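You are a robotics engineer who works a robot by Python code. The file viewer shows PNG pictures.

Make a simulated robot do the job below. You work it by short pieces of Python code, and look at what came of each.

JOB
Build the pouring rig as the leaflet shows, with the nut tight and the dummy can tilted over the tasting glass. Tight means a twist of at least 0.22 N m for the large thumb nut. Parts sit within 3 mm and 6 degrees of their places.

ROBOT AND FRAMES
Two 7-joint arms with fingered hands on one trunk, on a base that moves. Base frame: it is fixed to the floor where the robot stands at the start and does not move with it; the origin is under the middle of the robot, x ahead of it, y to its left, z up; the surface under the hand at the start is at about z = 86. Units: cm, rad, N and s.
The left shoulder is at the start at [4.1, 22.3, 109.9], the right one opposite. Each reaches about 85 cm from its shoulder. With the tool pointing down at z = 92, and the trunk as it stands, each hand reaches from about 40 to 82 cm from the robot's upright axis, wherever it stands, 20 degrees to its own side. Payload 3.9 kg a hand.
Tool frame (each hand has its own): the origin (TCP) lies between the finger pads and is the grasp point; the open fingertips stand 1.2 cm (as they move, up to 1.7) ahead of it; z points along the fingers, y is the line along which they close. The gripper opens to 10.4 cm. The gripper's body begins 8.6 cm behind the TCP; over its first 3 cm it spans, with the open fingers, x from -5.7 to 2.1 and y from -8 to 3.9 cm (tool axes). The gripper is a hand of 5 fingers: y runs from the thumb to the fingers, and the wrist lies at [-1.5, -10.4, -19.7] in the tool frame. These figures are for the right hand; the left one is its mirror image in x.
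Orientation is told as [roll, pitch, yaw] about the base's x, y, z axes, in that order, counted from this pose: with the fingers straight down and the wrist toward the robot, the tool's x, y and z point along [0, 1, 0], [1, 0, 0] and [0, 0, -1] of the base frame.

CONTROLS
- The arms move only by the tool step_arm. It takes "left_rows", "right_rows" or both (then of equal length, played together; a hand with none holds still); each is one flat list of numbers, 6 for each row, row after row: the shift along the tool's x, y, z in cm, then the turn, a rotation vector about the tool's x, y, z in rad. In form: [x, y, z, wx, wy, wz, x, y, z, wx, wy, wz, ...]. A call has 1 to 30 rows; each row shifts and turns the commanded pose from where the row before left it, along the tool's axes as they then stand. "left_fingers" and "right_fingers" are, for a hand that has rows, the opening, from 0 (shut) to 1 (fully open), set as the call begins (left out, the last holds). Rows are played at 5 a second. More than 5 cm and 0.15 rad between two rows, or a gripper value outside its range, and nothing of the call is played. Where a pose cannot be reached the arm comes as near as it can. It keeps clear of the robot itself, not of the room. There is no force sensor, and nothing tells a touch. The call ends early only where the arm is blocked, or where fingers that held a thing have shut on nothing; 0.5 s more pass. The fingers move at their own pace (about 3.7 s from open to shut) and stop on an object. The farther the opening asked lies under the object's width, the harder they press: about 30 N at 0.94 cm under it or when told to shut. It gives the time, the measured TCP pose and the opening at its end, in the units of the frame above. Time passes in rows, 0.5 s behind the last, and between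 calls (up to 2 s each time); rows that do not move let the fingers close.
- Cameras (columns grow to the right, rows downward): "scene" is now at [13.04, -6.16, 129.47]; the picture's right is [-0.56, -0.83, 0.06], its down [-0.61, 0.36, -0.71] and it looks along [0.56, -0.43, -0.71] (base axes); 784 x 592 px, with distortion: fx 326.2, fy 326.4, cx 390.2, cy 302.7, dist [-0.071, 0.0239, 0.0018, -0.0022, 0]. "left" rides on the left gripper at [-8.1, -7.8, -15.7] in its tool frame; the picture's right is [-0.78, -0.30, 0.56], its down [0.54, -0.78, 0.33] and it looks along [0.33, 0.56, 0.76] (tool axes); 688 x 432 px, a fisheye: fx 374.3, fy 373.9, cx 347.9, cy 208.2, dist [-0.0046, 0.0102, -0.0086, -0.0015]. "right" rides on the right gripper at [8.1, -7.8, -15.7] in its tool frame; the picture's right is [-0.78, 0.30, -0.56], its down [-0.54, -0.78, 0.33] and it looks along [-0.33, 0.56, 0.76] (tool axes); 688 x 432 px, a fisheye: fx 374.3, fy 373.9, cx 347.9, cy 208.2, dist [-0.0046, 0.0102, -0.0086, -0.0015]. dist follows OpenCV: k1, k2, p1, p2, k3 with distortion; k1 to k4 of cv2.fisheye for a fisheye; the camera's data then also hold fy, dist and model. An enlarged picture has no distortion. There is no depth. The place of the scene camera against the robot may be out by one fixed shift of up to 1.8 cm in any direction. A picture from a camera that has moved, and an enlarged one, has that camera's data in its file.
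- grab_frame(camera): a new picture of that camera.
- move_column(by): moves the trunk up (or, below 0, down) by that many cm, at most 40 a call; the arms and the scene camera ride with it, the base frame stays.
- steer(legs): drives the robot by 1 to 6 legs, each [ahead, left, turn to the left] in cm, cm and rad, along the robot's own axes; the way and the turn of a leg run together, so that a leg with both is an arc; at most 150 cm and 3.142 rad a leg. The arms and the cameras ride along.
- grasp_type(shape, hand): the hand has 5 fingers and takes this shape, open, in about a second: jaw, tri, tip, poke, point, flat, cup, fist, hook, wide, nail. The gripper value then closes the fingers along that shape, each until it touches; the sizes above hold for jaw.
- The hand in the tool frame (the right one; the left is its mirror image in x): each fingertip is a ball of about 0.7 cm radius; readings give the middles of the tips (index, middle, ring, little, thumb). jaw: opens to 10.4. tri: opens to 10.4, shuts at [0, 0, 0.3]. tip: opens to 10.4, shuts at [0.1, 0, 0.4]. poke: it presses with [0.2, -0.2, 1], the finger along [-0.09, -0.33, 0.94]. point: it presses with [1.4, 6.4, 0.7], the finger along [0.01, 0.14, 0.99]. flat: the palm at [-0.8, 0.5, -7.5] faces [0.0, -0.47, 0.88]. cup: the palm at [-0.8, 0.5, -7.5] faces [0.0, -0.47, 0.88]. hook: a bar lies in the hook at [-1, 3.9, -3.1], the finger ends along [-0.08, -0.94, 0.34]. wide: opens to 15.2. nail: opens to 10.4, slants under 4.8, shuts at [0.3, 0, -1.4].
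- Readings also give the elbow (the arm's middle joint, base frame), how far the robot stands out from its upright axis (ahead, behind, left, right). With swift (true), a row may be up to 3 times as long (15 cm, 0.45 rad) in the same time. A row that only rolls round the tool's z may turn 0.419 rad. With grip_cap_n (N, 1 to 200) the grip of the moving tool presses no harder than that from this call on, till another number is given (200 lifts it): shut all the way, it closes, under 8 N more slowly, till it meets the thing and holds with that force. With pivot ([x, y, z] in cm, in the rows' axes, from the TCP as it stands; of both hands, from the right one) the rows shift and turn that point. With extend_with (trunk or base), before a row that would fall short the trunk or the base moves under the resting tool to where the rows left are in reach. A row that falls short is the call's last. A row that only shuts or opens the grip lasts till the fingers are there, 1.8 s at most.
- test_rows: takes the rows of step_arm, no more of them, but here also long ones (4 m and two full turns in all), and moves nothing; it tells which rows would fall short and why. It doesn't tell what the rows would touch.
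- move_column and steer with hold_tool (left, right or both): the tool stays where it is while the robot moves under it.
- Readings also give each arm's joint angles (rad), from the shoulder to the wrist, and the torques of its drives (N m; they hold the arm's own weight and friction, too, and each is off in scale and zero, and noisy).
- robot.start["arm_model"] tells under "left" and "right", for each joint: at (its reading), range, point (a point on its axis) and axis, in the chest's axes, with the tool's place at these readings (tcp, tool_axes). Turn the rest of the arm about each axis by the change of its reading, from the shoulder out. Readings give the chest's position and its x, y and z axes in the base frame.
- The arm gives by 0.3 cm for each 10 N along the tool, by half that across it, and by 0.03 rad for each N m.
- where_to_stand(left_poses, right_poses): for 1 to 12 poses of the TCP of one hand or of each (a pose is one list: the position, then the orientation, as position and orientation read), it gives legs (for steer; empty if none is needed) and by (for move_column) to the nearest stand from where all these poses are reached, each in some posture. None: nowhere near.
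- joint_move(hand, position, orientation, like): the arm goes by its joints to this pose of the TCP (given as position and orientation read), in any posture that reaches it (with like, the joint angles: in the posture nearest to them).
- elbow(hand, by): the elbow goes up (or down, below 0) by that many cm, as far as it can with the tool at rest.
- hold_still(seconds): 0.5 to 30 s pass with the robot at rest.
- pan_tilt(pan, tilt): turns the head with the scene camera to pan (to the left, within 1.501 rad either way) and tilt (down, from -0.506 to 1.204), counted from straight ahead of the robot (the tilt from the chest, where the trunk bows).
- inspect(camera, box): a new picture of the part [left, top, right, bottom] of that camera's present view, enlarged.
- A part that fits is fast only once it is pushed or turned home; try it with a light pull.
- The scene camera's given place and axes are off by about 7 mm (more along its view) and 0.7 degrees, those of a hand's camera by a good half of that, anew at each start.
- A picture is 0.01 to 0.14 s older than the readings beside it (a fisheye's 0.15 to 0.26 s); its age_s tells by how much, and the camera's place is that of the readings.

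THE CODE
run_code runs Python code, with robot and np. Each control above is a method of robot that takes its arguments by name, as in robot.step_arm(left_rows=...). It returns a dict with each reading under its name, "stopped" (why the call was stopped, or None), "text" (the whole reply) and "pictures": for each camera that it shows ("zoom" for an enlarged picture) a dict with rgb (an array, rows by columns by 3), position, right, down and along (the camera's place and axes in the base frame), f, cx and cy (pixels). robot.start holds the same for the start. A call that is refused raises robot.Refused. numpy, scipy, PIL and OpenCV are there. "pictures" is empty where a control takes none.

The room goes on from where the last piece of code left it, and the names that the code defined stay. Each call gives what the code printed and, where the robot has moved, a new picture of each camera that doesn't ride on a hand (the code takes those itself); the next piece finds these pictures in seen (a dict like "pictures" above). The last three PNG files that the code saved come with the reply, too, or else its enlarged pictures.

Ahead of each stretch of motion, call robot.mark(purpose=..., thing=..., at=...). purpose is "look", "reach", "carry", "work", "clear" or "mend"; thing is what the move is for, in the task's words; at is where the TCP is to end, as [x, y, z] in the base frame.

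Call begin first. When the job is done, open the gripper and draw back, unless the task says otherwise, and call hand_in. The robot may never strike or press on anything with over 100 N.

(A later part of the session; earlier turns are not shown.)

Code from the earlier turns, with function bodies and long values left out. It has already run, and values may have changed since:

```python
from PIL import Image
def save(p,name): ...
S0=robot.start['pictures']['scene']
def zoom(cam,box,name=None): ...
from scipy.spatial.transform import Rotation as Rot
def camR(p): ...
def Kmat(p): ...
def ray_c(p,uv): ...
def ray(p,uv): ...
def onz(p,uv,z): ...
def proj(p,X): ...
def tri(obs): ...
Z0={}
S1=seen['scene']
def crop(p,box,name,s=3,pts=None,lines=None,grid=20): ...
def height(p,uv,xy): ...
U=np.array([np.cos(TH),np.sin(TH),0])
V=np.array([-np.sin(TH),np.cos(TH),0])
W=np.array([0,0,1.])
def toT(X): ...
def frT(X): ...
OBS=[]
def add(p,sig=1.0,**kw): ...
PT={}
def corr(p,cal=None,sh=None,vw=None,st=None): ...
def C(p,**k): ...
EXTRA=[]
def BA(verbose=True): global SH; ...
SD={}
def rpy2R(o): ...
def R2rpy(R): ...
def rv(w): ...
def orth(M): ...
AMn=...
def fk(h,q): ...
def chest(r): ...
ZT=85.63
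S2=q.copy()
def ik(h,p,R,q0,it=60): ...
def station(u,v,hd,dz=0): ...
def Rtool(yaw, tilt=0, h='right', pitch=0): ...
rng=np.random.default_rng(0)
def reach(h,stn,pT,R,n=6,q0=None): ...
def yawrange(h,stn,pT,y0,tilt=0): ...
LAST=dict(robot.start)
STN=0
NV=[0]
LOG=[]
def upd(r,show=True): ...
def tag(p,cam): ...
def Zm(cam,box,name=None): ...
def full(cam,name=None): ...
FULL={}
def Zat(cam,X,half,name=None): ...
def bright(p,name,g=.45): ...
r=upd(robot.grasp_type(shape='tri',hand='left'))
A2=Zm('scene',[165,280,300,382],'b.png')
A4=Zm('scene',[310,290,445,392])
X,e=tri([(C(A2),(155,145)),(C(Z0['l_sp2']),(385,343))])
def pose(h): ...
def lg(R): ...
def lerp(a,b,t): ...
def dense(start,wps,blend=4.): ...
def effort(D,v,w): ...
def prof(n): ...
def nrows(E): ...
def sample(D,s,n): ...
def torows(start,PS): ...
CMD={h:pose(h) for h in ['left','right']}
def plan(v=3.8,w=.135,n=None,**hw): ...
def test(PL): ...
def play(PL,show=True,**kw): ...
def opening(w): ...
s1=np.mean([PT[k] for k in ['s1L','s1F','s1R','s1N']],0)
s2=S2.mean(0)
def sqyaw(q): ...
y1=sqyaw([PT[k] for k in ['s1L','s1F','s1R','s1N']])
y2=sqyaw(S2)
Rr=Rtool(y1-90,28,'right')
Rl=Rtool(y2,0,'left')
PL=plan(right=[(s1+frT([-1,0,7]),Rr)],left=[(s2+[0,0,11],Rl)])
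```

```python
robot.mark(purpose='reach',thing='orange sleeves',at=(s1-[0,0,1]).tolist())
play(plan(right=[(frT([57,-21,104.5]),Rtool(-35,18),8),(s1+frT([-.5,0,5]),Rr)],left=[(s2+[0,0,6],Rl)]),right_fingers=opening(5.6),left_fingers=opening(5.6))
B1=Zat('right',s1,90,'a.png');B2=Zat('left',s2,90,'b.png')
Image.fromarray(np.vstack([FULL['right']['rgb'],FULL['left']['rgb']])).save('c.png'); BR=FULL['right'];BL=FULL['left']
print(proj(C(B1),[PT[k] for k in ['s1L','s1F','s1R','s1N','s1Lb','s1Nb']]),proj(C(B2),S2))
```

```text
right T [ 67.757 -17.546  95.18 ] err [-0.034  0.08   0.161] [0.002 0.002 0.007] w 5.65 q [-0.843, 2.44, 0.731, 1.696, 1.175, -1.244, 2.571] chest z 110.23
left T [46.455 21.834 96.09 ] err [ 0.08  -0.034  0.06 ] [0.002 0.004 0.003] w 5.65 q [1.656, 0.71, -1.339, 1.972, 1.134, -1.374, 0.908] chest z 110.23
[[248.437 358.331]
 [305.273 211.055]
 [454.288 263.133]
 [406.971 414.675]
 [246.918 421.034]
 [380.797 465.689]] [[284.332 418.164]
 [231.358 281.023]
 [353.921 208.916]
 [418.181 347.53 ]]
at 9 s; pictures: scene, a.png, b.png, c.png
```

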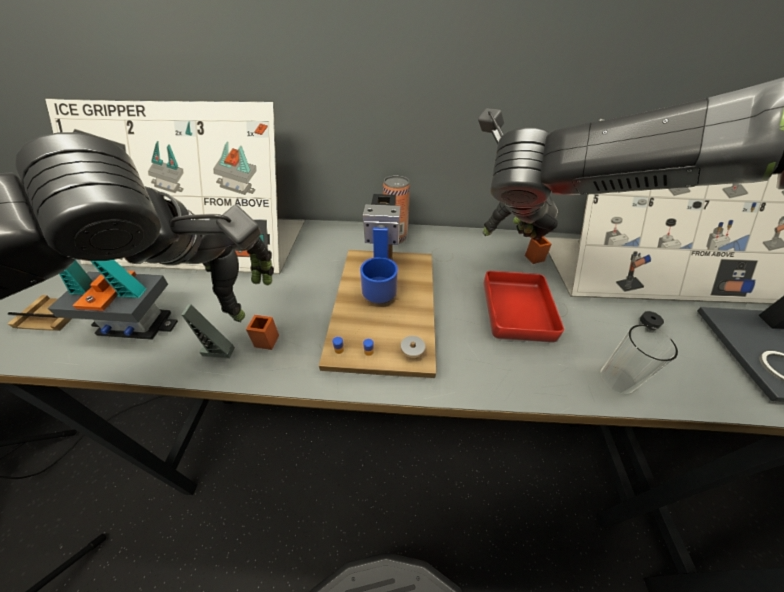

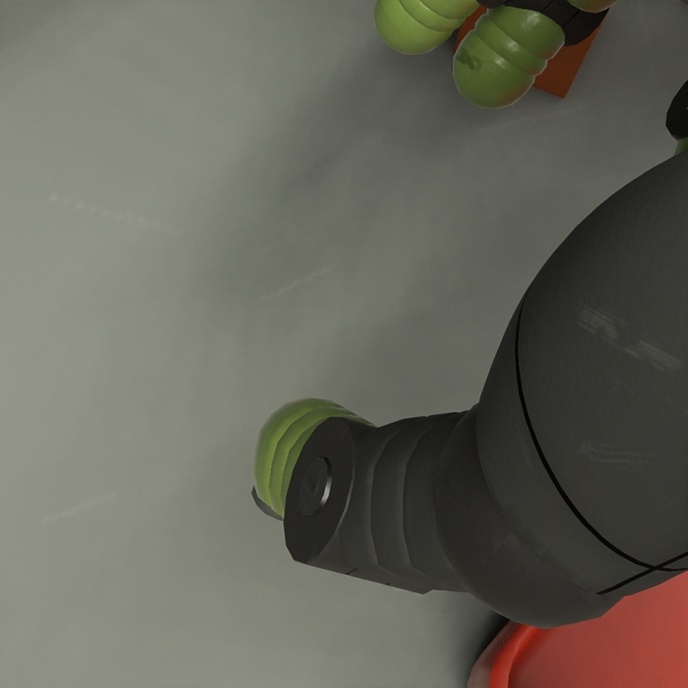

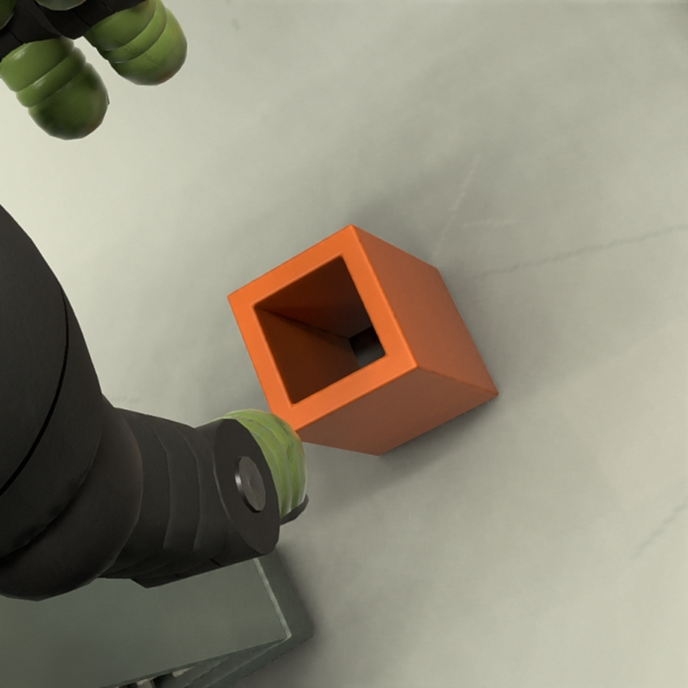

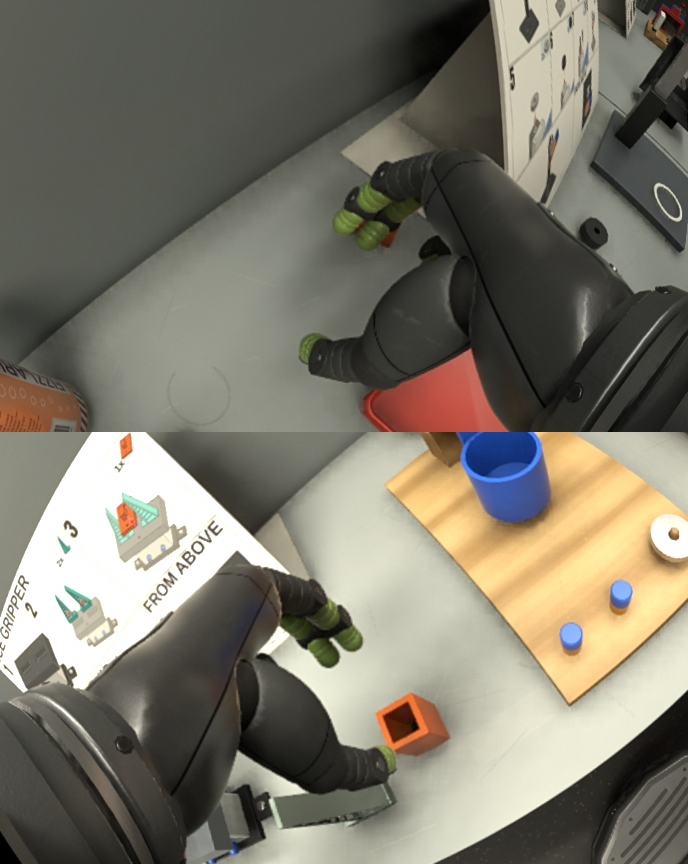

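```python
print(LAST['text'])
B3=Zm('scene',[480,200,600,290],'a.png'); B4=Zm('right',[320,140,470,290],'b.png'); B5=Zm('right',[560,60,688,270],'c.png')
B6=Zm('left',[530,50,688,290]); B7=Zm('left',[370,0,570,130])
```

```text
t: 8.9
left_position: [50.46, 9.41, 96.09]
left_orientation: [0.002, 0.004, -0.357]
left_grip_width: 5.65
left_shape: tri
left_fingertips: [[-0.83, 3.71, 0.42], [0.87, 3.46, 0.44], [2.51, -0.71, -5.61], [3.7, -0.75, -6.2], [0.03, -3.62, 0.25]]
left_joint angles: [1.656, 0.71, -1.339, 1.972, 1.134, -1.374, 0.908]
left_joint torques: [14.82, 1.73, 7.65, -1.45, -0.46, 0.64, -0.12]
left_elbow: [30.22, 42.19, 109.63]
right_position: [61.14, -34.07, 95.18]
right_orientation: [0.488, 0.003, -1.38]
right_grip_width: 5.65
right_shape: tri
right_fingertips: [[0.91, 3.64, 0.37], [-0.93, 3.47, 0.44], [-2.53, -0.68, -5.5], [-3.56, -0.84, -6.17], [-0.04, -3.63, 0.31]]
right_joint angles: [-0.843, 2.44, 0.731, 1.696, 1.175, -1.244, 2.571]
right_joint torques: [15.83, 3.13, 5.21, -2.57, -0.77, -0.19, -0.03]
right_elbow: [26.06, -42.57, 123.78]
left joints allow a turn about the tool's z of: [3.316, -2.618]
right joints allow a turn about the tool's z of: [1.047, -6.283]
trunk travel left (down, up): [-21.9, 17.3]
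robot x, y, heading: [-0.29, -0.02, -0.001]
stands out: [63.9, 40.7, 49.1, 50.6]
chest position: [0.37, -0.01, 110.23]
chest axes: [[0.9939, 0.0001, -0.1101], [0.0, 1.0, 0.0004], [0.1101, -0.0004, 0.9939]]
head pan, tilt: [-0.201, 0.702]
at 9 s; pictures: a.png, b.png, c.png
```

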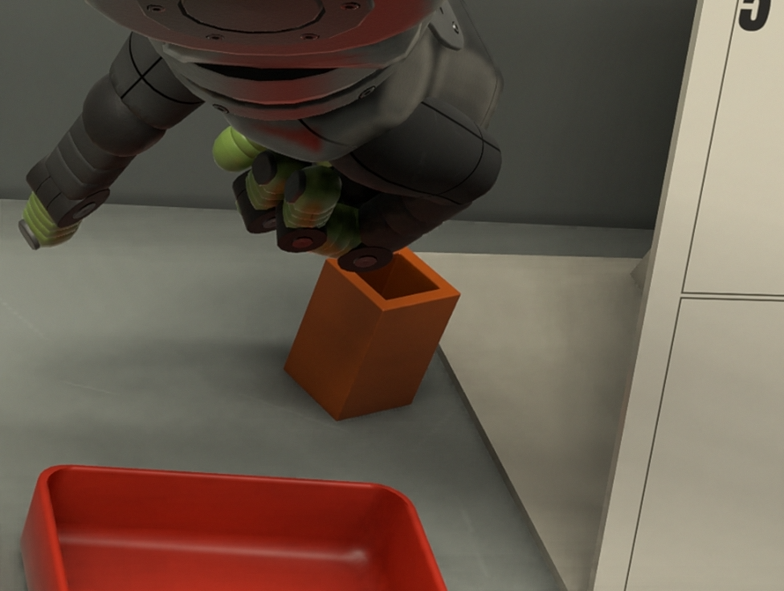

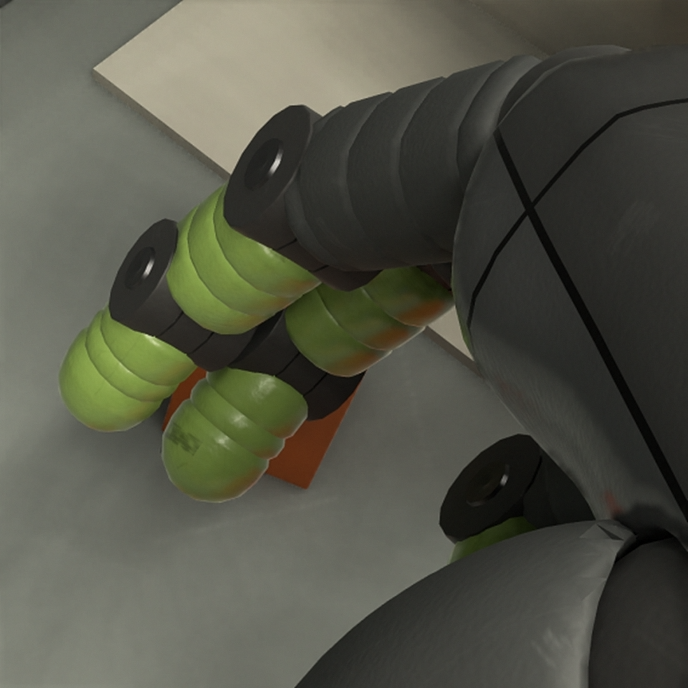

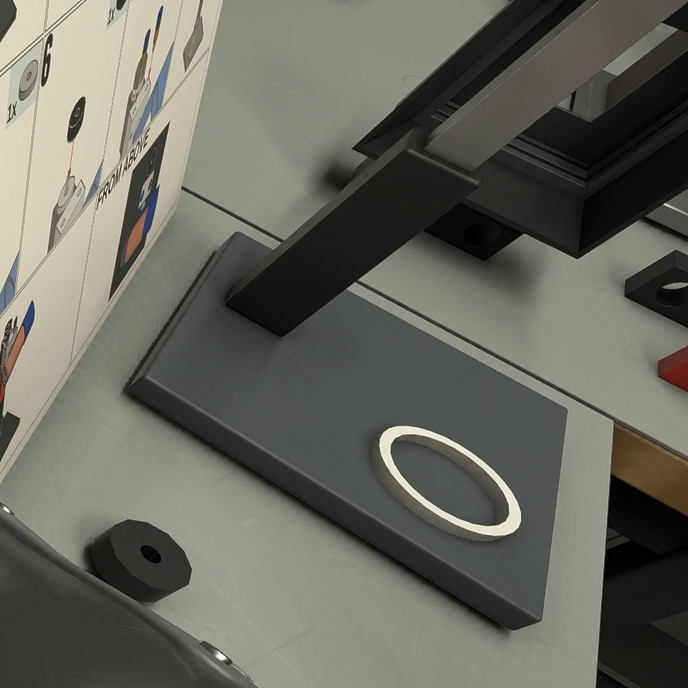

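```python
def mosaic(ps,name):
    ims=[p['rgb'] if isinstance(p,dict) else p for p in ps]; H=max(i.shape[0] for i in ims)
    Image.fromarray(np.hstack([np.pad(i,((0,H-i.shape[0]),(0,0),(0,0))) for i in ims])).save(name)
save(B6,'a.png');save(B7,'b.png');save(A4,'c.png')
q=onz(C(B3),[(326,260),(408,250),(460,294),(383,311)],90.02); print(toT(q),toT(q.mean(0)),sqyaw(q))
print(toT(onz(C(B3),[(284,369),(337,420),(411,404)],ZT)),toT(onz(C(B4),(305,489),ZT)))
```

```text
[[ 71.753 -25.385  90.02 ]
 [ 72.517 -28.239  90.02 ]
 [ 70.129 -29.205  90.02 ]
 [ 69.031 -26.473  90.02 ]] [ 70.857 -27.326  90.02 ] 20.20455314051707
[[ 71.717 -25.387  85.63 ]
 [ 69.035 -26.482  85.63 ]
 [ 70.061 -29.198  85.63 ]] [ 69.053 -26.287  85.63 ]
at 9 s; pictures: a.png, b.png, c.png
```

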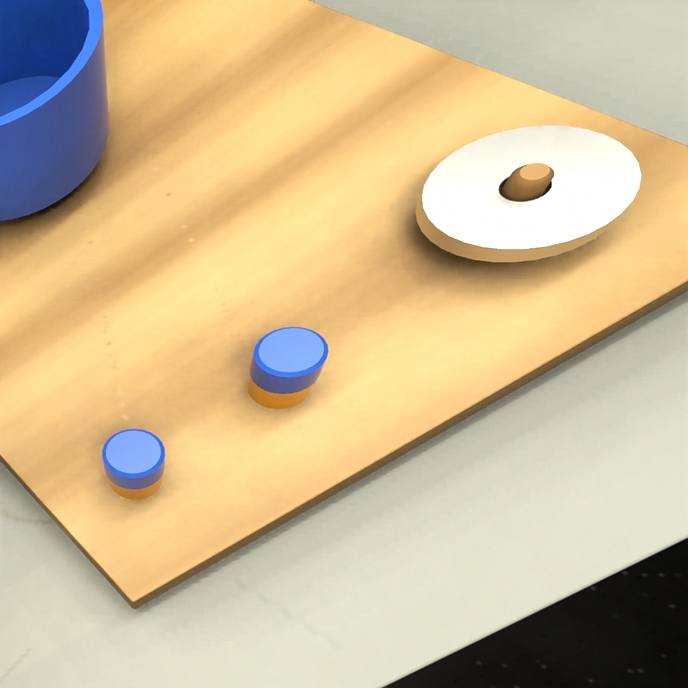

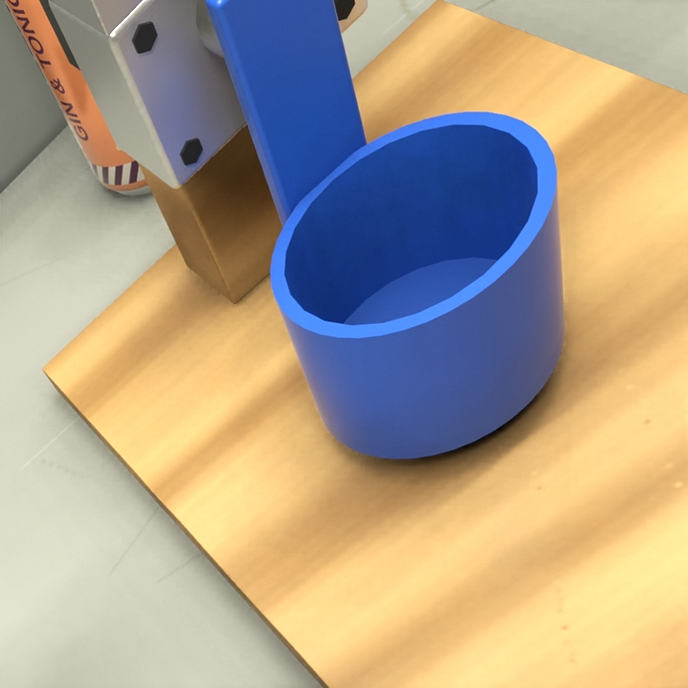

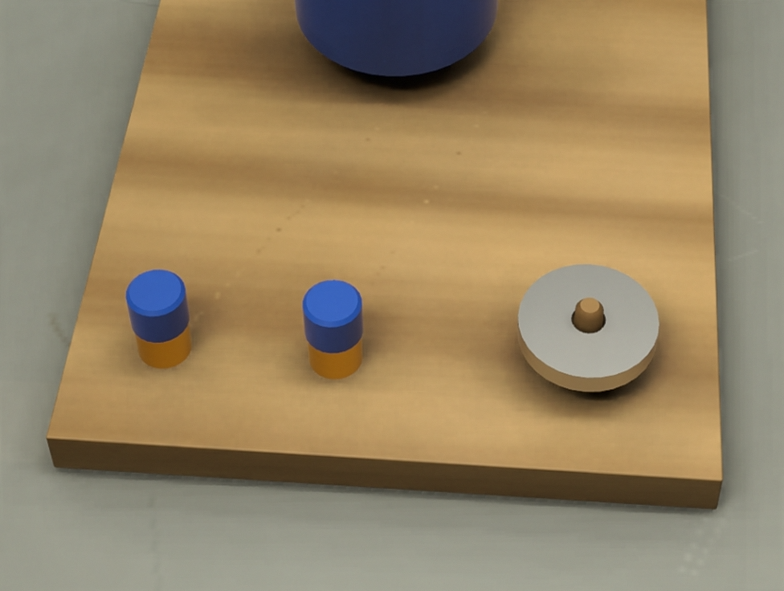

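```python
add(Z0['s_sp2'],s2FL=(229.5,298),s2BL=(285.5,180.5),s2BR=(436.5,157),s2FR=(389,272),s2FLb=(351,395),s2FRb=(495,369.5),s2BRb=(535,258))
add(A2,s2FL=(472.5,286),s2BL=(522.5,204),s2BR=(625,216),s2FR=(580,300),s2FLb=(521.5,386.5),s2FRb=(621,400),s2BRb=(662.5,320))
add(B2,s2BL=(227.5,298),s2BR=(352.5,224),s2FR=(417,366),s2FLb=(380,454.5),s2FRb=(498,394),s2BRb=(438.5,271))
add(A4,bFL=(47.5,437),bFR=(722,480),bFRb=(717,508),wpeg=(589,305),f1=(156,292),f2=(332,302))
add(B6,bFL=(134,601),wpeg=(536,172.5),f1=(134,452),f2=(291.5,350.5))
add(B7,bBL=(42.5,370),bBR=(441,-1))
add(B5,nut=(151,554),ring=(450.5,480.5),plFLb=(510,629),ftFL=(283,337),ftBL=(227,304))
add(Z0['s_base'],ring=(375,398.5),plFLb=(345,546),ftFL=(303,254),ftBL=(251,212))
add(Z0['s1_base'],ring=(482.5,496),plFLb=(502,577),ftFL=(425,435),ftBL=(394,424))
add(B3,t1Nb=(337,420),lfFoot=(376,249) ); OBS.pop()
add(B4,t1Nb=(305,489))
EXTRA.append(lambda D:[(D[k][2]-D['bFRb'][2])/.05 for k in ['s2FLb','s2FRb','s2BRb','t1Nb','s1Rb']]+[(D['plFLb'][2]-D['bFRb'][2])/.1])
BA()
for n in ['s2FR','s2FRb','bFRb','nut','ring','ftFL','pFL','stud','t1Nb']: print(n,toT(PT[n]),SD[n])
def tipsW(p,h):
    rd=p['rd']; return np.array(rd[h+'_position'])+np.array(rd[h+'_fingertips'])@rpy2R(rd[h+'_orientation']).T
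for p,h,n in [(B4,'right','a.png'),(B2,'left','b.png')]:
    u=proj(C(p),tipsW(p,h)); print(u,proj(p,tipsW(p,h)),p['f']); crop(p,[0,0,688,688],n,1,u,grid=50)
```

```text
cost 79.93979615826002 n 130
scene [ 0.19  -0.289  1.067] [ 8.251 -4.    11.04 ] sd [0.139 0.339 0.294] [1.785 2.4   2.027]
left [-0.252  0.157 -0.367] [-7.152  7.693  2.719] sd [0.168 0.158 0.185] [2.259 2.427 2.343]
right [ 0.173 -0.419  0.399] [0.183 1.583 1.289] sd [0.142 0.137 0.196] [2.765 2.348 2.314]
SH [-0.314 -0.376 -1.146] [0.237 0.241 0.449] ST {0: array([0., 0., 0.])}
l0 rms 0.67 [-0.025  0.027 -0.039] [-1.804  0.281 -0.093] []
l_4 rms 0.48 [ 0.021 -0.024  0.033] [1.16  0.412 0.338] []
r0 rms 0.77 [ 0.004 -0.015  0.005] [0.343 0.286 0.173] []
r_4 rms 0.59 [-0.001  0.007  0.002] [-0.326 -0.144 -0.056] []
s0 rms 0.55 [-0.002  0.006  0.018] [ 0.201 -0.357 -0.462] []
s10 rms 0.69 [0.007 0.006 0.005] [-0.981  1.142  0.255] []
s_3 rms 0.58 [-0.004 -0.01  -0.016] [ 0.787 -0.979  0.714] []
s_4 rms 0.07 [ 0.    -0.003 -0.001] [ 0.283  0.054 -0.119] []
s2FR [44.739 20.738 90.07 ] [0.156 0.17  0.243]
s2FRb [44.714 20.758 85.648] [0.155 0.17  0.241]
bFRb [41.155 -4.583 85.66 ] [0.131 0.128 0.238]
nut [ 53.873 -43.164  87.201] [0.127 0.122 0.247]
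ring [ 44.416 -58.894  87.488] [0.164 0.2   0.258]
ftFL [ 52.849 -63.594  87.052] [0.158 0.228 0.269]
pFL [ 53.858 -64.75  109.932] [0.289 0.694 0.285]
stud [ 54.927 -65.826 112.426] [0.308 0.745 0.273]
t1Nb [ 69.098 -26.288  85.657] [0.109 0.109 0.244]
[[113.906 373.764]
 [218.085 460.378]
 [626.494 755.855]
 [762.181 814.482]
 [-22.85  987.808]] [[129.763 340.586]
 [231.53  426.608]
 [633.663 700.677]
 [765.842 757.002]
 [ -1.49  932.563]] 1627.8
[[ 138.004   50.068]
 [  67.064  113.839]
 [-231.686  317.02 ]
 [-334.307  357.203]
 [ 243.233  488.47 ]] [[ 134.689   65.787]
 [  62.735  130.15 ]
 [-248.799  340.288]
 [-353.602  380.924]
 [ 237.853  516.143]] 1263.3
at 9 s; pictures: a.png, b.png
```

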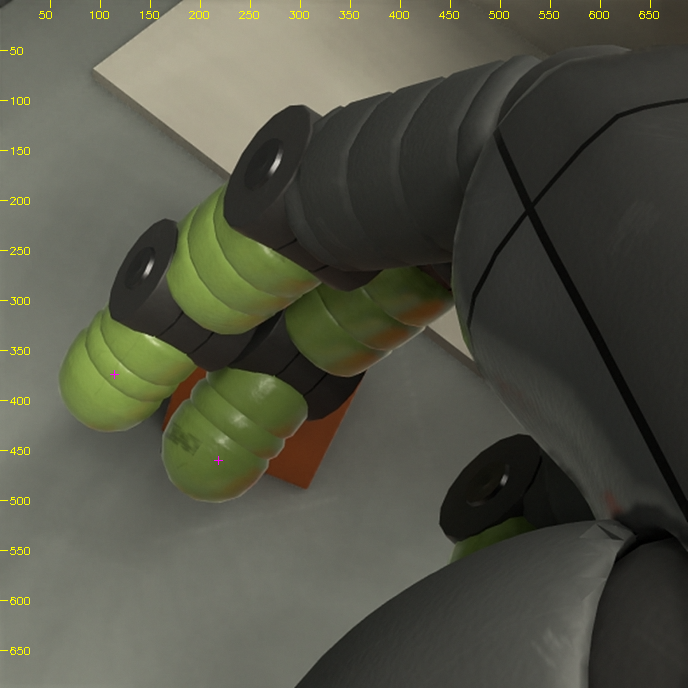

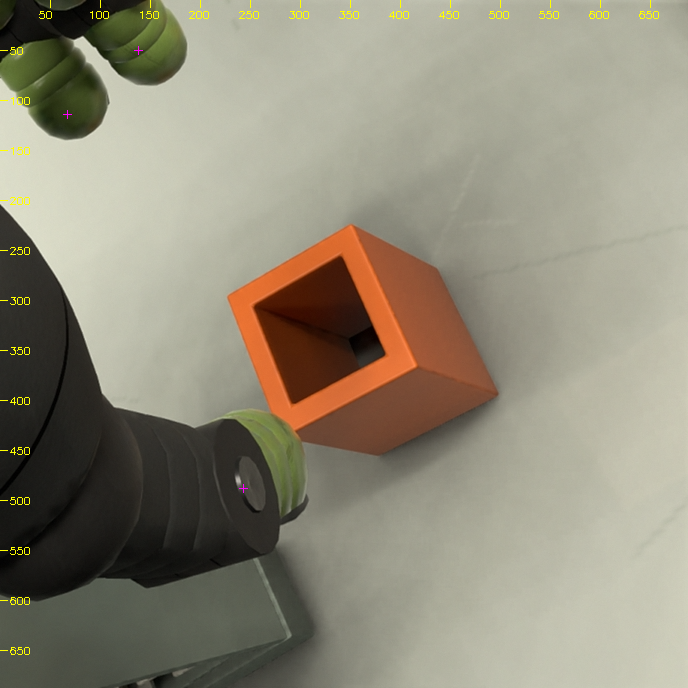

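```python
def handS(h,w=5.):
    a=w/2+.7; S=[]
    def seg(p,q,r0,r1,n=4):
        for t in np.linspace(0,1,n): S.append(np.r_[np.array(p)*(1-t)+np.array(q)*t,r0*(1-t)+r1*t])
    for x in (.9,-.9):
        seg((x,a,.38),(x,a*.75+1.9,-1.2),.7,.85,3); seg((x,a*.75+1.9,-1.2),(x*1.1,a*.4+3.7,-3.4),.85,1,3); seg((x*1.1,a*.4+3.7,-3.4),(x*1.2,3.2,-7.2),1,1.3)
    for x,dz in ((-2.7,0),(-4.3,-.8)):
        seg((x-.3,2.6,-7.2+dz),(x,2.2,-3.1+dz),1.2,1); seg((x,2.2,-3.1+dz),(x+.2,-.2,-3.5+dz),1,.85,3); seg((x+.2,-.2,-3.5+dz),(x+.3,-.7,-5.5+dz),.85,.7,3)
    for x in (-4.2,-2.6,-1,.5): seg((x,2.2,-8.3),(x,-4.5,-12.2),1.6,1.7,6)
    seg((0,-a,.25),(.2,-a*.75-1.4,-2),.8,1.05,3); seg((.2,-a*.75-1.4,-2),(.4,-a*.4-2.6,-5.3),1.05,1.4); seg((.4,-a*.4-2.6,-5.3),(.2,-3.4,-8.5),1.4,2.1)
    seg((-1.5,-6.3,-14.2),(-1.5,-10.4,-19.7),3.8,5.2); seg((4,-8,-16.5),(8.4,-8.3,-16.4),1.5,2.6,3)
    S=np.array(S)
    if h=='left': S[:,0]*=-1
    return S
def box(lo,hi): lo=np.array(lo,float);hi=np.array(hi,float); return ((lo+hi)/2,np.eye(3),(hi-lo)/2)
a=np.arctan2(14.1,26.5)
OB={'leaflet':(np.array([67.55,-51,98.8]),rv([0,a,0]),np.array([.4,19.9,15.1])),'table':box([36.9,-76,80],[85,70,85.66]),'tray':box([47.5,-27,85],[62.7,-14,88.7]),'grey':box([42.6,26.6,85],[44.8,31.5,88]),'grey2':box([42.6,28,85],[44.8,30.5,95.4]),'wall':box([85,-100,80],[90,70,150])}
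def clear(h,PS,w=5.,skip=(),extra=None):
    S=handS(h,w) if extra is None else np.vstack([handS(h,w),extra]); out={}
    for i,(p,R) in enumerate(PS):
        X=toT(p+S[:,:3]@R.T)
        for n,(c,B,e) in OB.items():
            if n in skip: continue
            q=np.abs((X-c)@B)-e; d=np.linalg.norm(np.maximum(q,0),axis=1)+np.minimum(q.max(1),0)-S[:,3]; k=d.argmin()
            if n not in out or d[k]<out[n][0]: out[n]=(round(float(d[k]),2),i,S[k,:3].round(1).tolist())
    print(h,'clear',{n:v for n,v in out.items() if v[0]<5})
ZT=85.66
q=np.vstack([onz(C(B3),[(326,260),(383,311),(460,294)],90.06)]); qb=onz(C(B3),[(284,369),(337,420),(411,404)],ZT); q[:,:2]=(q[:,:2]+qb[:,:2])/2
q=np.vstack([q,q[0]+q[2]-q[1]]); s1=q.mean(0); y1=sqyaw(q); print(toT(s1),y1)
S2=np.array([PT[k] for k in ['s2FL','s2BL','s2BR','s2FR']]); s2=S2.mean(0); y2=sqyaw(S2); print(toT(s2),y2)
def at(c,R,off=(0,0,.35)): return (np.array(c)-R@np.array(off),R)
for t in (-15,-20,-25):
    Rr=Rtool(y1,t); G1=at(s1-[0,0,1.25],Rr); H1=(G1[0]-Rr[:,2]*4.5,Rr)
    PL=plan(right=[(G1[0]-Rr[:,2]*8+frT([-.7,2,0]),lerp(CMD['right'],G1,.9)[1],3),H1,G1]); clear('right',PL['right'],5.6); test(PL)
```

```text
[ 70.964 -27.091  90.06 ] 21.718727686648307
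[46.335 22.044 90.116] -5.198993655163416
right clear {'leaflet': (0.22, 14, [-4.2, -3.2, -11.4]), 'table': (2.19, 14, [0.9, 3.5, 0.4]), 'tray': (3.85, 14, [0.2, -4.0, -2.0])}
15 every row is in reach
right fingertips at the last pose, as now bent (base frame): [[65.3, -42.7, 88.7], [65.4, -44.5, 89.2], [61.2, -45.0, 95.3], [61.2, -45.9, 96.3], [58.2, -44.5, 89.1]]
right clear {'leaflet': (1.26, 15, [-4.2, -3.2, -11.4]), 'table': (2.11, 15, [0.9, 3.5, 0.4]), 'tray': (3.72, 15, [0.2, -4.0, -2.0])}
16 every row is in reach
right fingertips at the last pose, as now bent (base frame): [[65.3, -42.8, 88.7], [65.4, -44.5, 89.3], [61.2, -44.5, 95.4], [61.2, -45.3, 96.4], [58.2, -44.5, 89.1]]
right clear {'leaflet': (2.31, 15, [-4.2, -3.2, -11.4]), 'table': (2.04, 15, [0.9, 3.5, 0.4]), 'tray': (3.6, 15, [0.2, -4.0, -2.0])}
16 every row is in reach
right fingertips at the last pose, as now bent (base frame): [[65.3, -42.8, 88.6], [65.4, -44.4, 89.3], [61.1, -43.9, 95.4], [61.1, -44.6, 96.5], [58.2, -44.4, 89.1]]
at 9 s; pictures: scene
```

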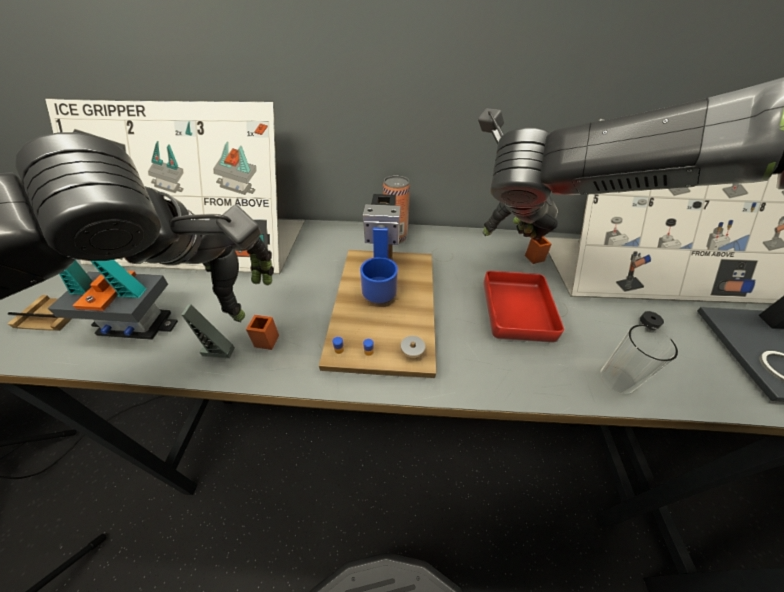

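```python
Rr=Rtool(y1,-23); G1=at(s1-[0,0,1.25],Rr); H1=(G1[0]-Rr[:,2]*4.0,Rr)
for t in (24,20,16,12):
    Rl=Rtool(y2,t,'left'); G2=at(s2-[0,0,1.15],Rl); clear('left',[G2],5.6)
PL=plan(right=[(G1[0]-Rr[:,2]*8+frT([-.7,2,0]),lerp(CMD['right'],G1,.9)[1],3),H1],left=[(G2[0]+[0,0,3.5],Rl,1.5),G2])
clear('right',PL['right'],5.6);clear('left',PL['left'],5.6)
robot.mark(purpose='reach',thing='orange sleeves',at=G1[0].tolist())
play(PL)
D1=Zat('right',s1,90,'a.png');D2=Zat('left',s2,100,'b.png');D3=Zm('scene',[150,220,330,370]);D4=Zm('scene',[470,160,630,290]); mosaic([D3,D4],'c.png')
print(proj(C(D1),q))
```

```text
left clear {'table': (2.21, 0, [0.9, 3.5, 0.4]), 'grey': (3.07, 0, [2.5, -0.2, -3.5]), 'grey2': (0.3, 0, [4.2, -1.8, -10.6])}
left clear {'table': (2.27, 0, [0.9, 3.5, 0.4]), 'grey': (3.33, 0, [2.5, -0.2, -3.5]), 'grey2': (0.68, 0, [4.0, -0.7, -6.3])}
left clear {'table': (2.33, 0, [0.9, 3.5, 0.4]), 'grey': (3.54, 0, [-0.0, -3.5, 0.2]), 'grey2': (0.67, 0, [4.0, -0.7, -6.3])}
left clear {'table': (2.39, 0, [0.9, 3.5, 0.4]), 'grey': (3.55, 0, [-0.0, -3.5, 0.2]), 'grey2': (0.76, 0, [4.0, -0.7, -6.3])}
right clear {'leaflet': (3.6, 14, [-4.0, -0.4, -5.3])}
left clear {'table': (2.39, 14, [0.9, 3.5, 0.4]), 'grey': (3.55, 14, [-0.0, -3.5, 0.2]), 'grey2': (0.76, 14, [4.0, -0.7, -6.3])}
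right T [ 70.145 -25.398  93.11 ] err [-0.19   0.114  0.296] [-0.001 -0.001  0.003] w 5.65 q [-0.764, 2.342, 0.518, 1.518, 1.346, -0.679, 0.578] chest z 110.23
left T [46.241 22.099 89.44 ] err [-0.1   -0.018  0.132] [ 0.004 -0.003 -0.003] w 5.65 q [1.443, 0.812, -1.319, 1.965, 1.101, -1.119, 0.904] chest z 110.23
[[341.536 189.059]
 [275.744 351.138]
 [377.105 431.298]
 [430.768 275.945]]
at 12 s; pictures: scene, a.png, b.png, c.png
```

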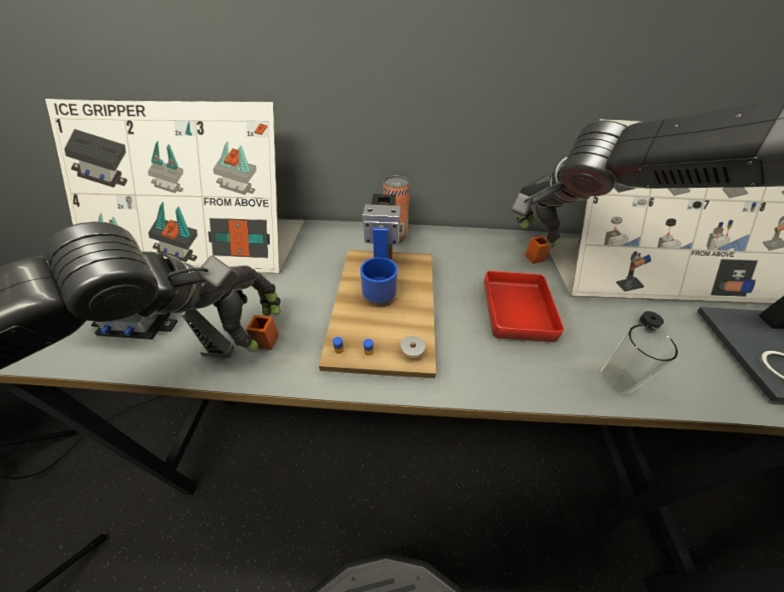

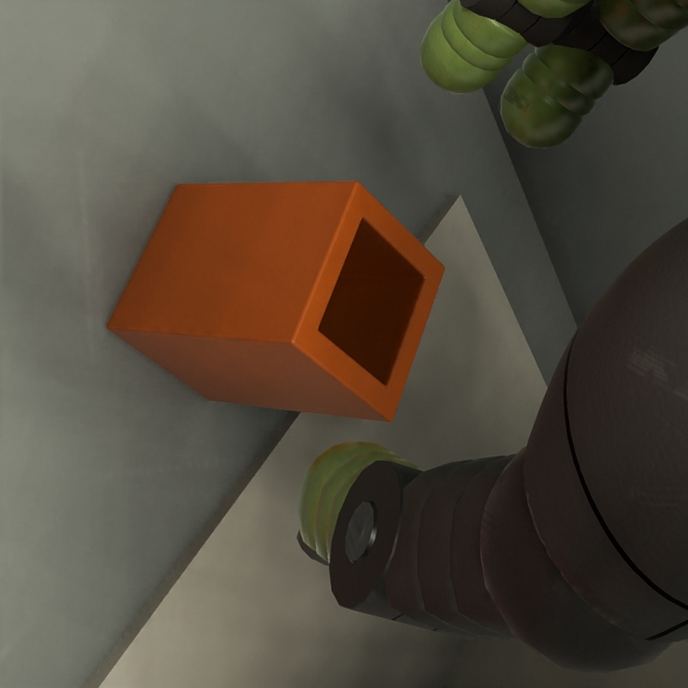

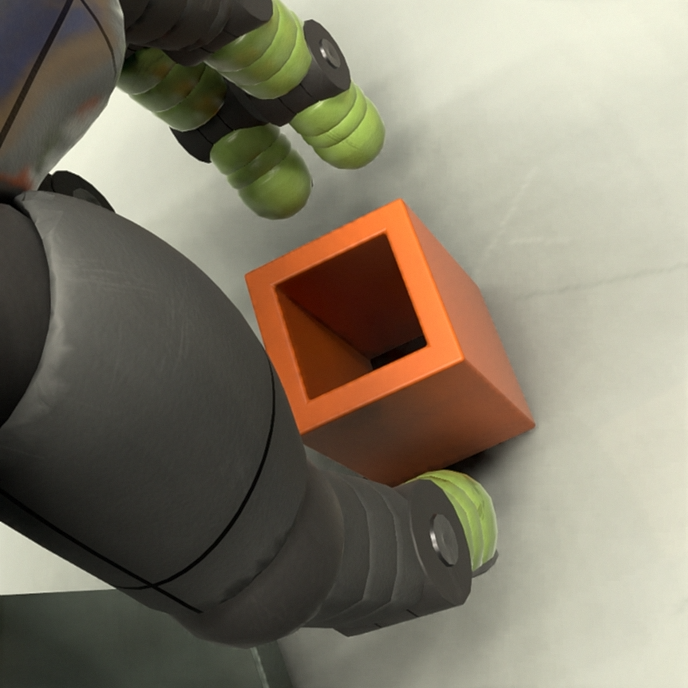

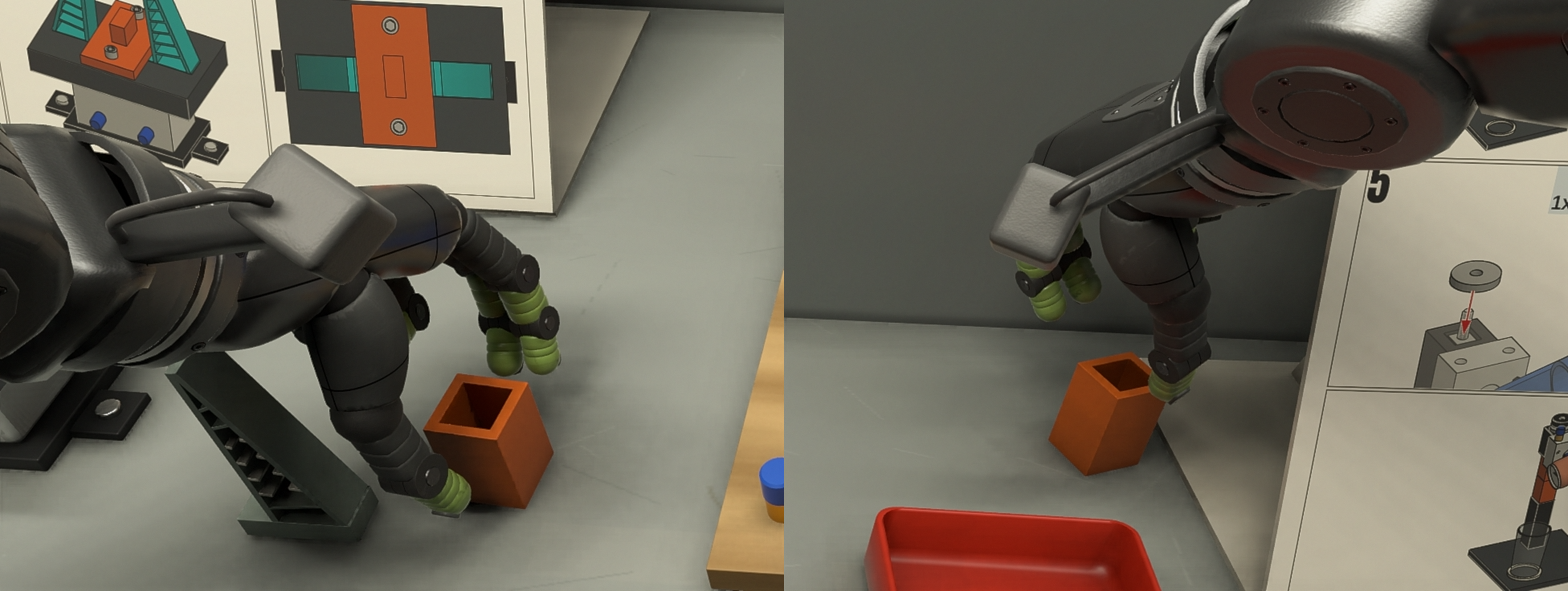

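```python
add(D1,t1L=(358,181.5),t1N=(292,341.5),t1R=(392,421.5),t1F=(445.5,267),t1Lb=(177.5,184),t1Nb=(106.5,327),t1Rb=(209,400))
add(B3,t1L=(326,260),t1N=(383,311),t1R=(460,294),t1Lb=(284,369),t1Rb=(411,404))
add(D4,t1L=(1079-784,361),t1N=(1118-784,395),t1Lb=(1049-784,438),t1Nb=(1086-784,475),t1Rb=(1137-784,463))
add(D2,s2BL=(245.5,274.5),s2BR=(403,198.5),s2FR=(464,361),s2FRb=(536,426.5),s2BRb=(479,289))
add(D3,s2BL=(457,374),s2BR=(528,382.5),s2FR=(497.5,439.5),s2FRb=(526,508),s2BRb=(554,453.5))
BA()
q=np.array([PT['t1L'],PT['t1N'],PT['t1R']]); q=np.vstack([q,onz(C(D1),(445.5,267),q[:,2].mean())]); s1=q.mean(0); y1=sqyaw(q); print(toT(q),toT(s1),y1)
S2=np.array([PT[k] for k in ['s2FL','s2BL','s2BR','s2FR']]); s2=S2.mean(0); y2=sqyaw(S2); print(toT(s2),y2,PT['bFRb'])
```

```text
cost 98.34480038406147 n 167
scene [ 0.214 -0.304  1.042] [ 9.678 -3.973 11.221] sd [0.129 0.338 0.288] [1.675 2.118 1.862]
left [-0.339  0.234 -0.487] [-6.543  7.502  1.487] sd [0.141 0.112 0.164] [2.074 2.311 2.199]
right [ 0.058 -0.458  0.186] [0.029 3.293 1.708] sd [0.096 0.085 0.159] [2.531 2.023 1.996]
SH [-0.327 -0.27  -1.095] [0.191 0.214 0.442] ST {0: array([0., 0., 0.])}
l0 rms 0.64 [-0.027  0.029 -0.039] [-1.658  0.282  0.345] []
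l_4 rms 0.61 [ 0.047 -0.045  0.039] [1.945 1.034 0.082] []
l_5 rms 0.80 [-0.027  0.02  -0.009] [-0.876 -0.641 -0.293] []
r0 rms 0.79 [ 0.015 -0.027  0.009] [0.833 0.824 0.106] []
r_4 rms 0.59 [-0.004  0.006  0.   ] [-0.35  -0.185  0.218] []
r_5 rms 0.15 [-0.01   0.013 -0.006] [-0.48  -0.343 -0.17 ] []
s0 rms 0.56 [0.001 0.009 0.016] [-0.013 -0.006 -0.496] []
s10 rms 0.70 [0.006 0.008 0.007] [-1.266  1.081  0.238] []
s_3 rms 0.60 [ 0.003 -0.003 -0.015] [ 0.328 -0.36   0.378] []
s_4 rms 0.52 [-0.004 -0.012 -0.002] [ 1.062 -0.382 -0.366] []
s_5 rms 0.69 [-0.005 -0.004 -0.   ] [ 0.228 -0.473  0.64 ] []
[[ 71.806 -25.069  90.307]
 [ 69.072 -26.115  90.33 ]
 [ 70.166 -28.853  90.297]
 [ 72.876 -27.762  90.311]] [ 70.98  -26.95   90.311] 21.57409106027254
[46.224 22.011 90.337] -5.358786910161696 [ 38.611 -14.749  85.868]
at 12 s; pictures: none, as the robot has not moved
```

```python
ZT=85.87
def sync(*hs):
    for h in hs or ('left','right'): CMD[h]=pose(h)
def grip(cap=None,n=1,**hf):
    a={}
    for h,f in hf.items(): a[h+'_rows']=[0.]*(6*n); a[h+'_fingers']=f
    if cap: a['grip_cap_n']=cap
    t=LAST['t']; r=upd(robot.step_arm(**a),False)
    for h in hf: print(h,'w',r[h+'_grip_width'],'T',toT(r[h+'_position']),'tips',np.array(r[h+'_fingertips'])[[0,1,4]].tolist(),'dt %.1f'%(r['t']-t))
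    return r
sync()
Rr=Rtool(y1,-23); G1=at(s1-[0,0,1.3],Rr); Rl=Rtool(y2,12,'left'); G2=at(s2-[0,0,1.25],Rl)
play(plan(v=2,right=[G1],left=[G2]))
grip(8,left=0,right=0)
E1=Zat('right',s1-[0,0,1.5],100,'a.png');E2=Zat('left',s2-[0,0,1.5],100,'b.png')
```

```text
right T [ 71.041 -26.972  89.29 ] err [ 0.111 -0.15  -0.044] [-0.001 -0.     0.004] w 5.65 q [-0.853, 2.334, 0.504, 1.471, 1.283, -0.604, 0.618] chest z 110.23
left T [46.236 22.118 89.41 ] err [ 0.006  0.035 -0.019] [-0.006 -0.003  0.002] w 5.65 q [1.44, 0.817, -1.316, 1.963, 1.107, -1.112, 0.902] chest z 110.23
left w 2.63 T [46.226 22.116 89.39 ] tips [[-0.99, 1.81, 0.38], [0.86, 1.83, 0.45], [-0.04, -2.18, 0.39]] dt 2.4
right w 2.54 T [ 71.063 -26.977  89.29 ] tips [[0.93, 1.79, 0.46], [-0.85, 1.82, 0.37], [0.0, -2.28, 0.3]] dt 2.4
at 16 s; pictures: scene, a.png, b.png
```

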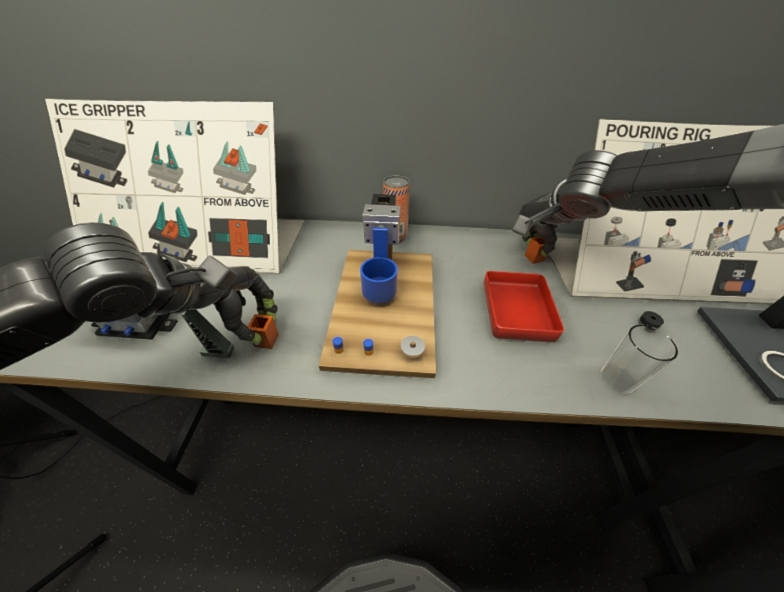

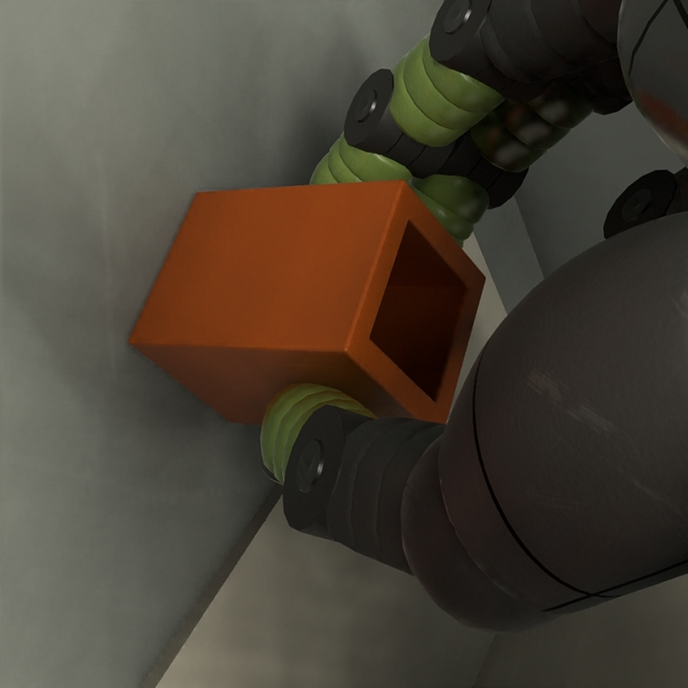

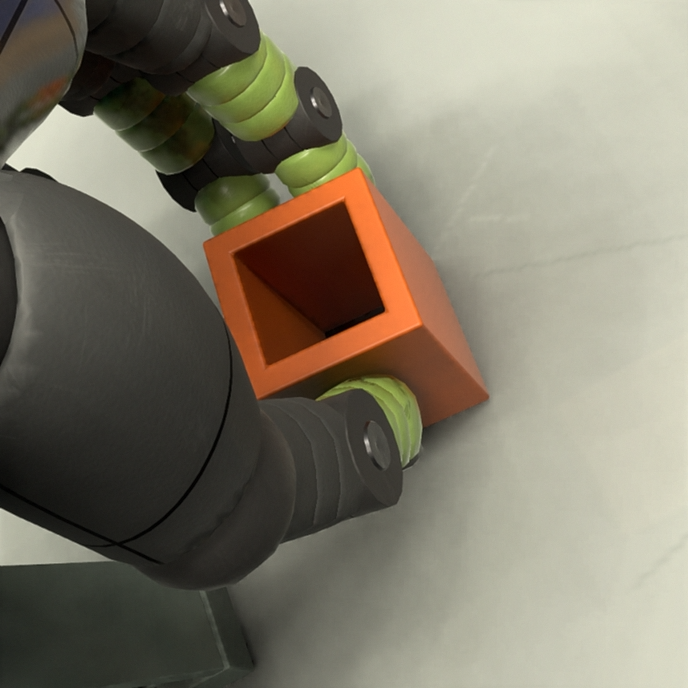

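```python
def Rfront(roll,h='right',yaw=0,dip=0):
    R=np.c_[W,-V,U] if h=='right' else np.c_[-W,V,U]
    return rv(-U*np.radians(roll))@rv(W*np.radians(yaw))@rv(V*np.radians(dip))@R
def margin(h,stn,pT,R):
    best=None
    for k in range(8):
        lo,hi=AMn[h]['rng'].T; q=reach(h,stn,pT,R,1,np.array(LAST[h+'_joint angles'])+(rng.normal(0,.5,7) if k else 0))
        if q is not None:
            m=np.minimum(q-lo,hi-q).min()
            if best is None or m>best: best=m
    return None if best is None else round(float(best),2)
K=[('left',[54.2,-65,117],Rtool(-90,12,'left')),('left',[54.2,-65,100],Rtool(-90,24,'left')),('left',[62.5,4.4,99],Rtool(-90,-20,'left')),('left',[50.5,-65,110],Rtool(-90,-20,'left')),('left',[44.6,-1.3,88.5],Rtool(-20,0,'left')),('left',[44.3,9.7,89],Rtool(0,0,'left')),('left',[75.7,2.4,97],Rtool(-30,0,'left')),('left',[44.3,-65,111],Rtool(-90,0,'left')),
('right',[54.2,-65,117],Rtool(0,-23)),('right',[54.2,-65,104],Rtool(0,10)),('right',[42,-32.4,93],Rtool(30,0)),('right',[44.4,-58.9,95],Rtool(60,0)),('right',[53.9,-43.2,87],Rtool(60,0))]+[('right',[44.3,-65,108],Rfront(a)) for a in (0,60,120,180,240,300)]
for st in [(3,-40,-.5,12),(6,-40,-.4,12),(6,-42,-.45,10),(8,-42,-.35,12),(8,-40,-.4,8)]:
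    s=station(*st); print(st,[margin(h,s,p,R) for h,p,R in K],yawrange('right',s,[54.2,-65,112],0),yawrange('left',s,[54.2,-65,112],-50))
```

```text
(3, -40, -0.5, 12) [0.78, 0.79, 0.65, 0.74, 0.36, 0.32, 0.81, 0.77, None, None, None, None, None, 0.05, 0.05, 0.51, 0.06, 0.1, 0.05] [-110, 20] [-160, 70]
code13:33: RuntimeWarning: divide by zero encountered in scalar divide
  dq*=min(1,.4/np.abs(dq).max()); q=np.clip(q+dq,lo+.05,hi-.05)
(6, -40, -0.4, 12) [0.68, 0.68, 0.62, 0.74, 0.34, 0.34, 0.95, 0.74, None, 0.44, None, 0.61, None, 0.19, 0.35, 0.36, 0.22, None, None] [-130, 120] [-160, 50]
(6, -42, -0.45, 10) [0.71, 0.82, 0.61, 0.66, 0.32, 0.36, 0.85, 0.69, None, 0.55, 0.05, None, None, None, 0.3, 0.33, 0.19, 0.05, 0.05] [-120, 120] [-170, 70]
(8, -42, -0.35, 12) [0.69, 0.69, 0.72, 0.68, 0.36, 0.38, 0.96, 0.71, None, 0.06, None, None, None, 0.13, 0.28, None, 0.1, None, None] [-140, 30] [-170, 60]
(8, -40, -0.4, 8) [0.67, 0.7, 0.63, 0.72, 0.24, 0.25, 0.97, 0.72, None, 0.05, None, None, None, 0.07, None, 0.22, 0.11, None, None] [-130, 20] [-160, 50]
at 16 s; pictures: none, as the robot has not moved
```

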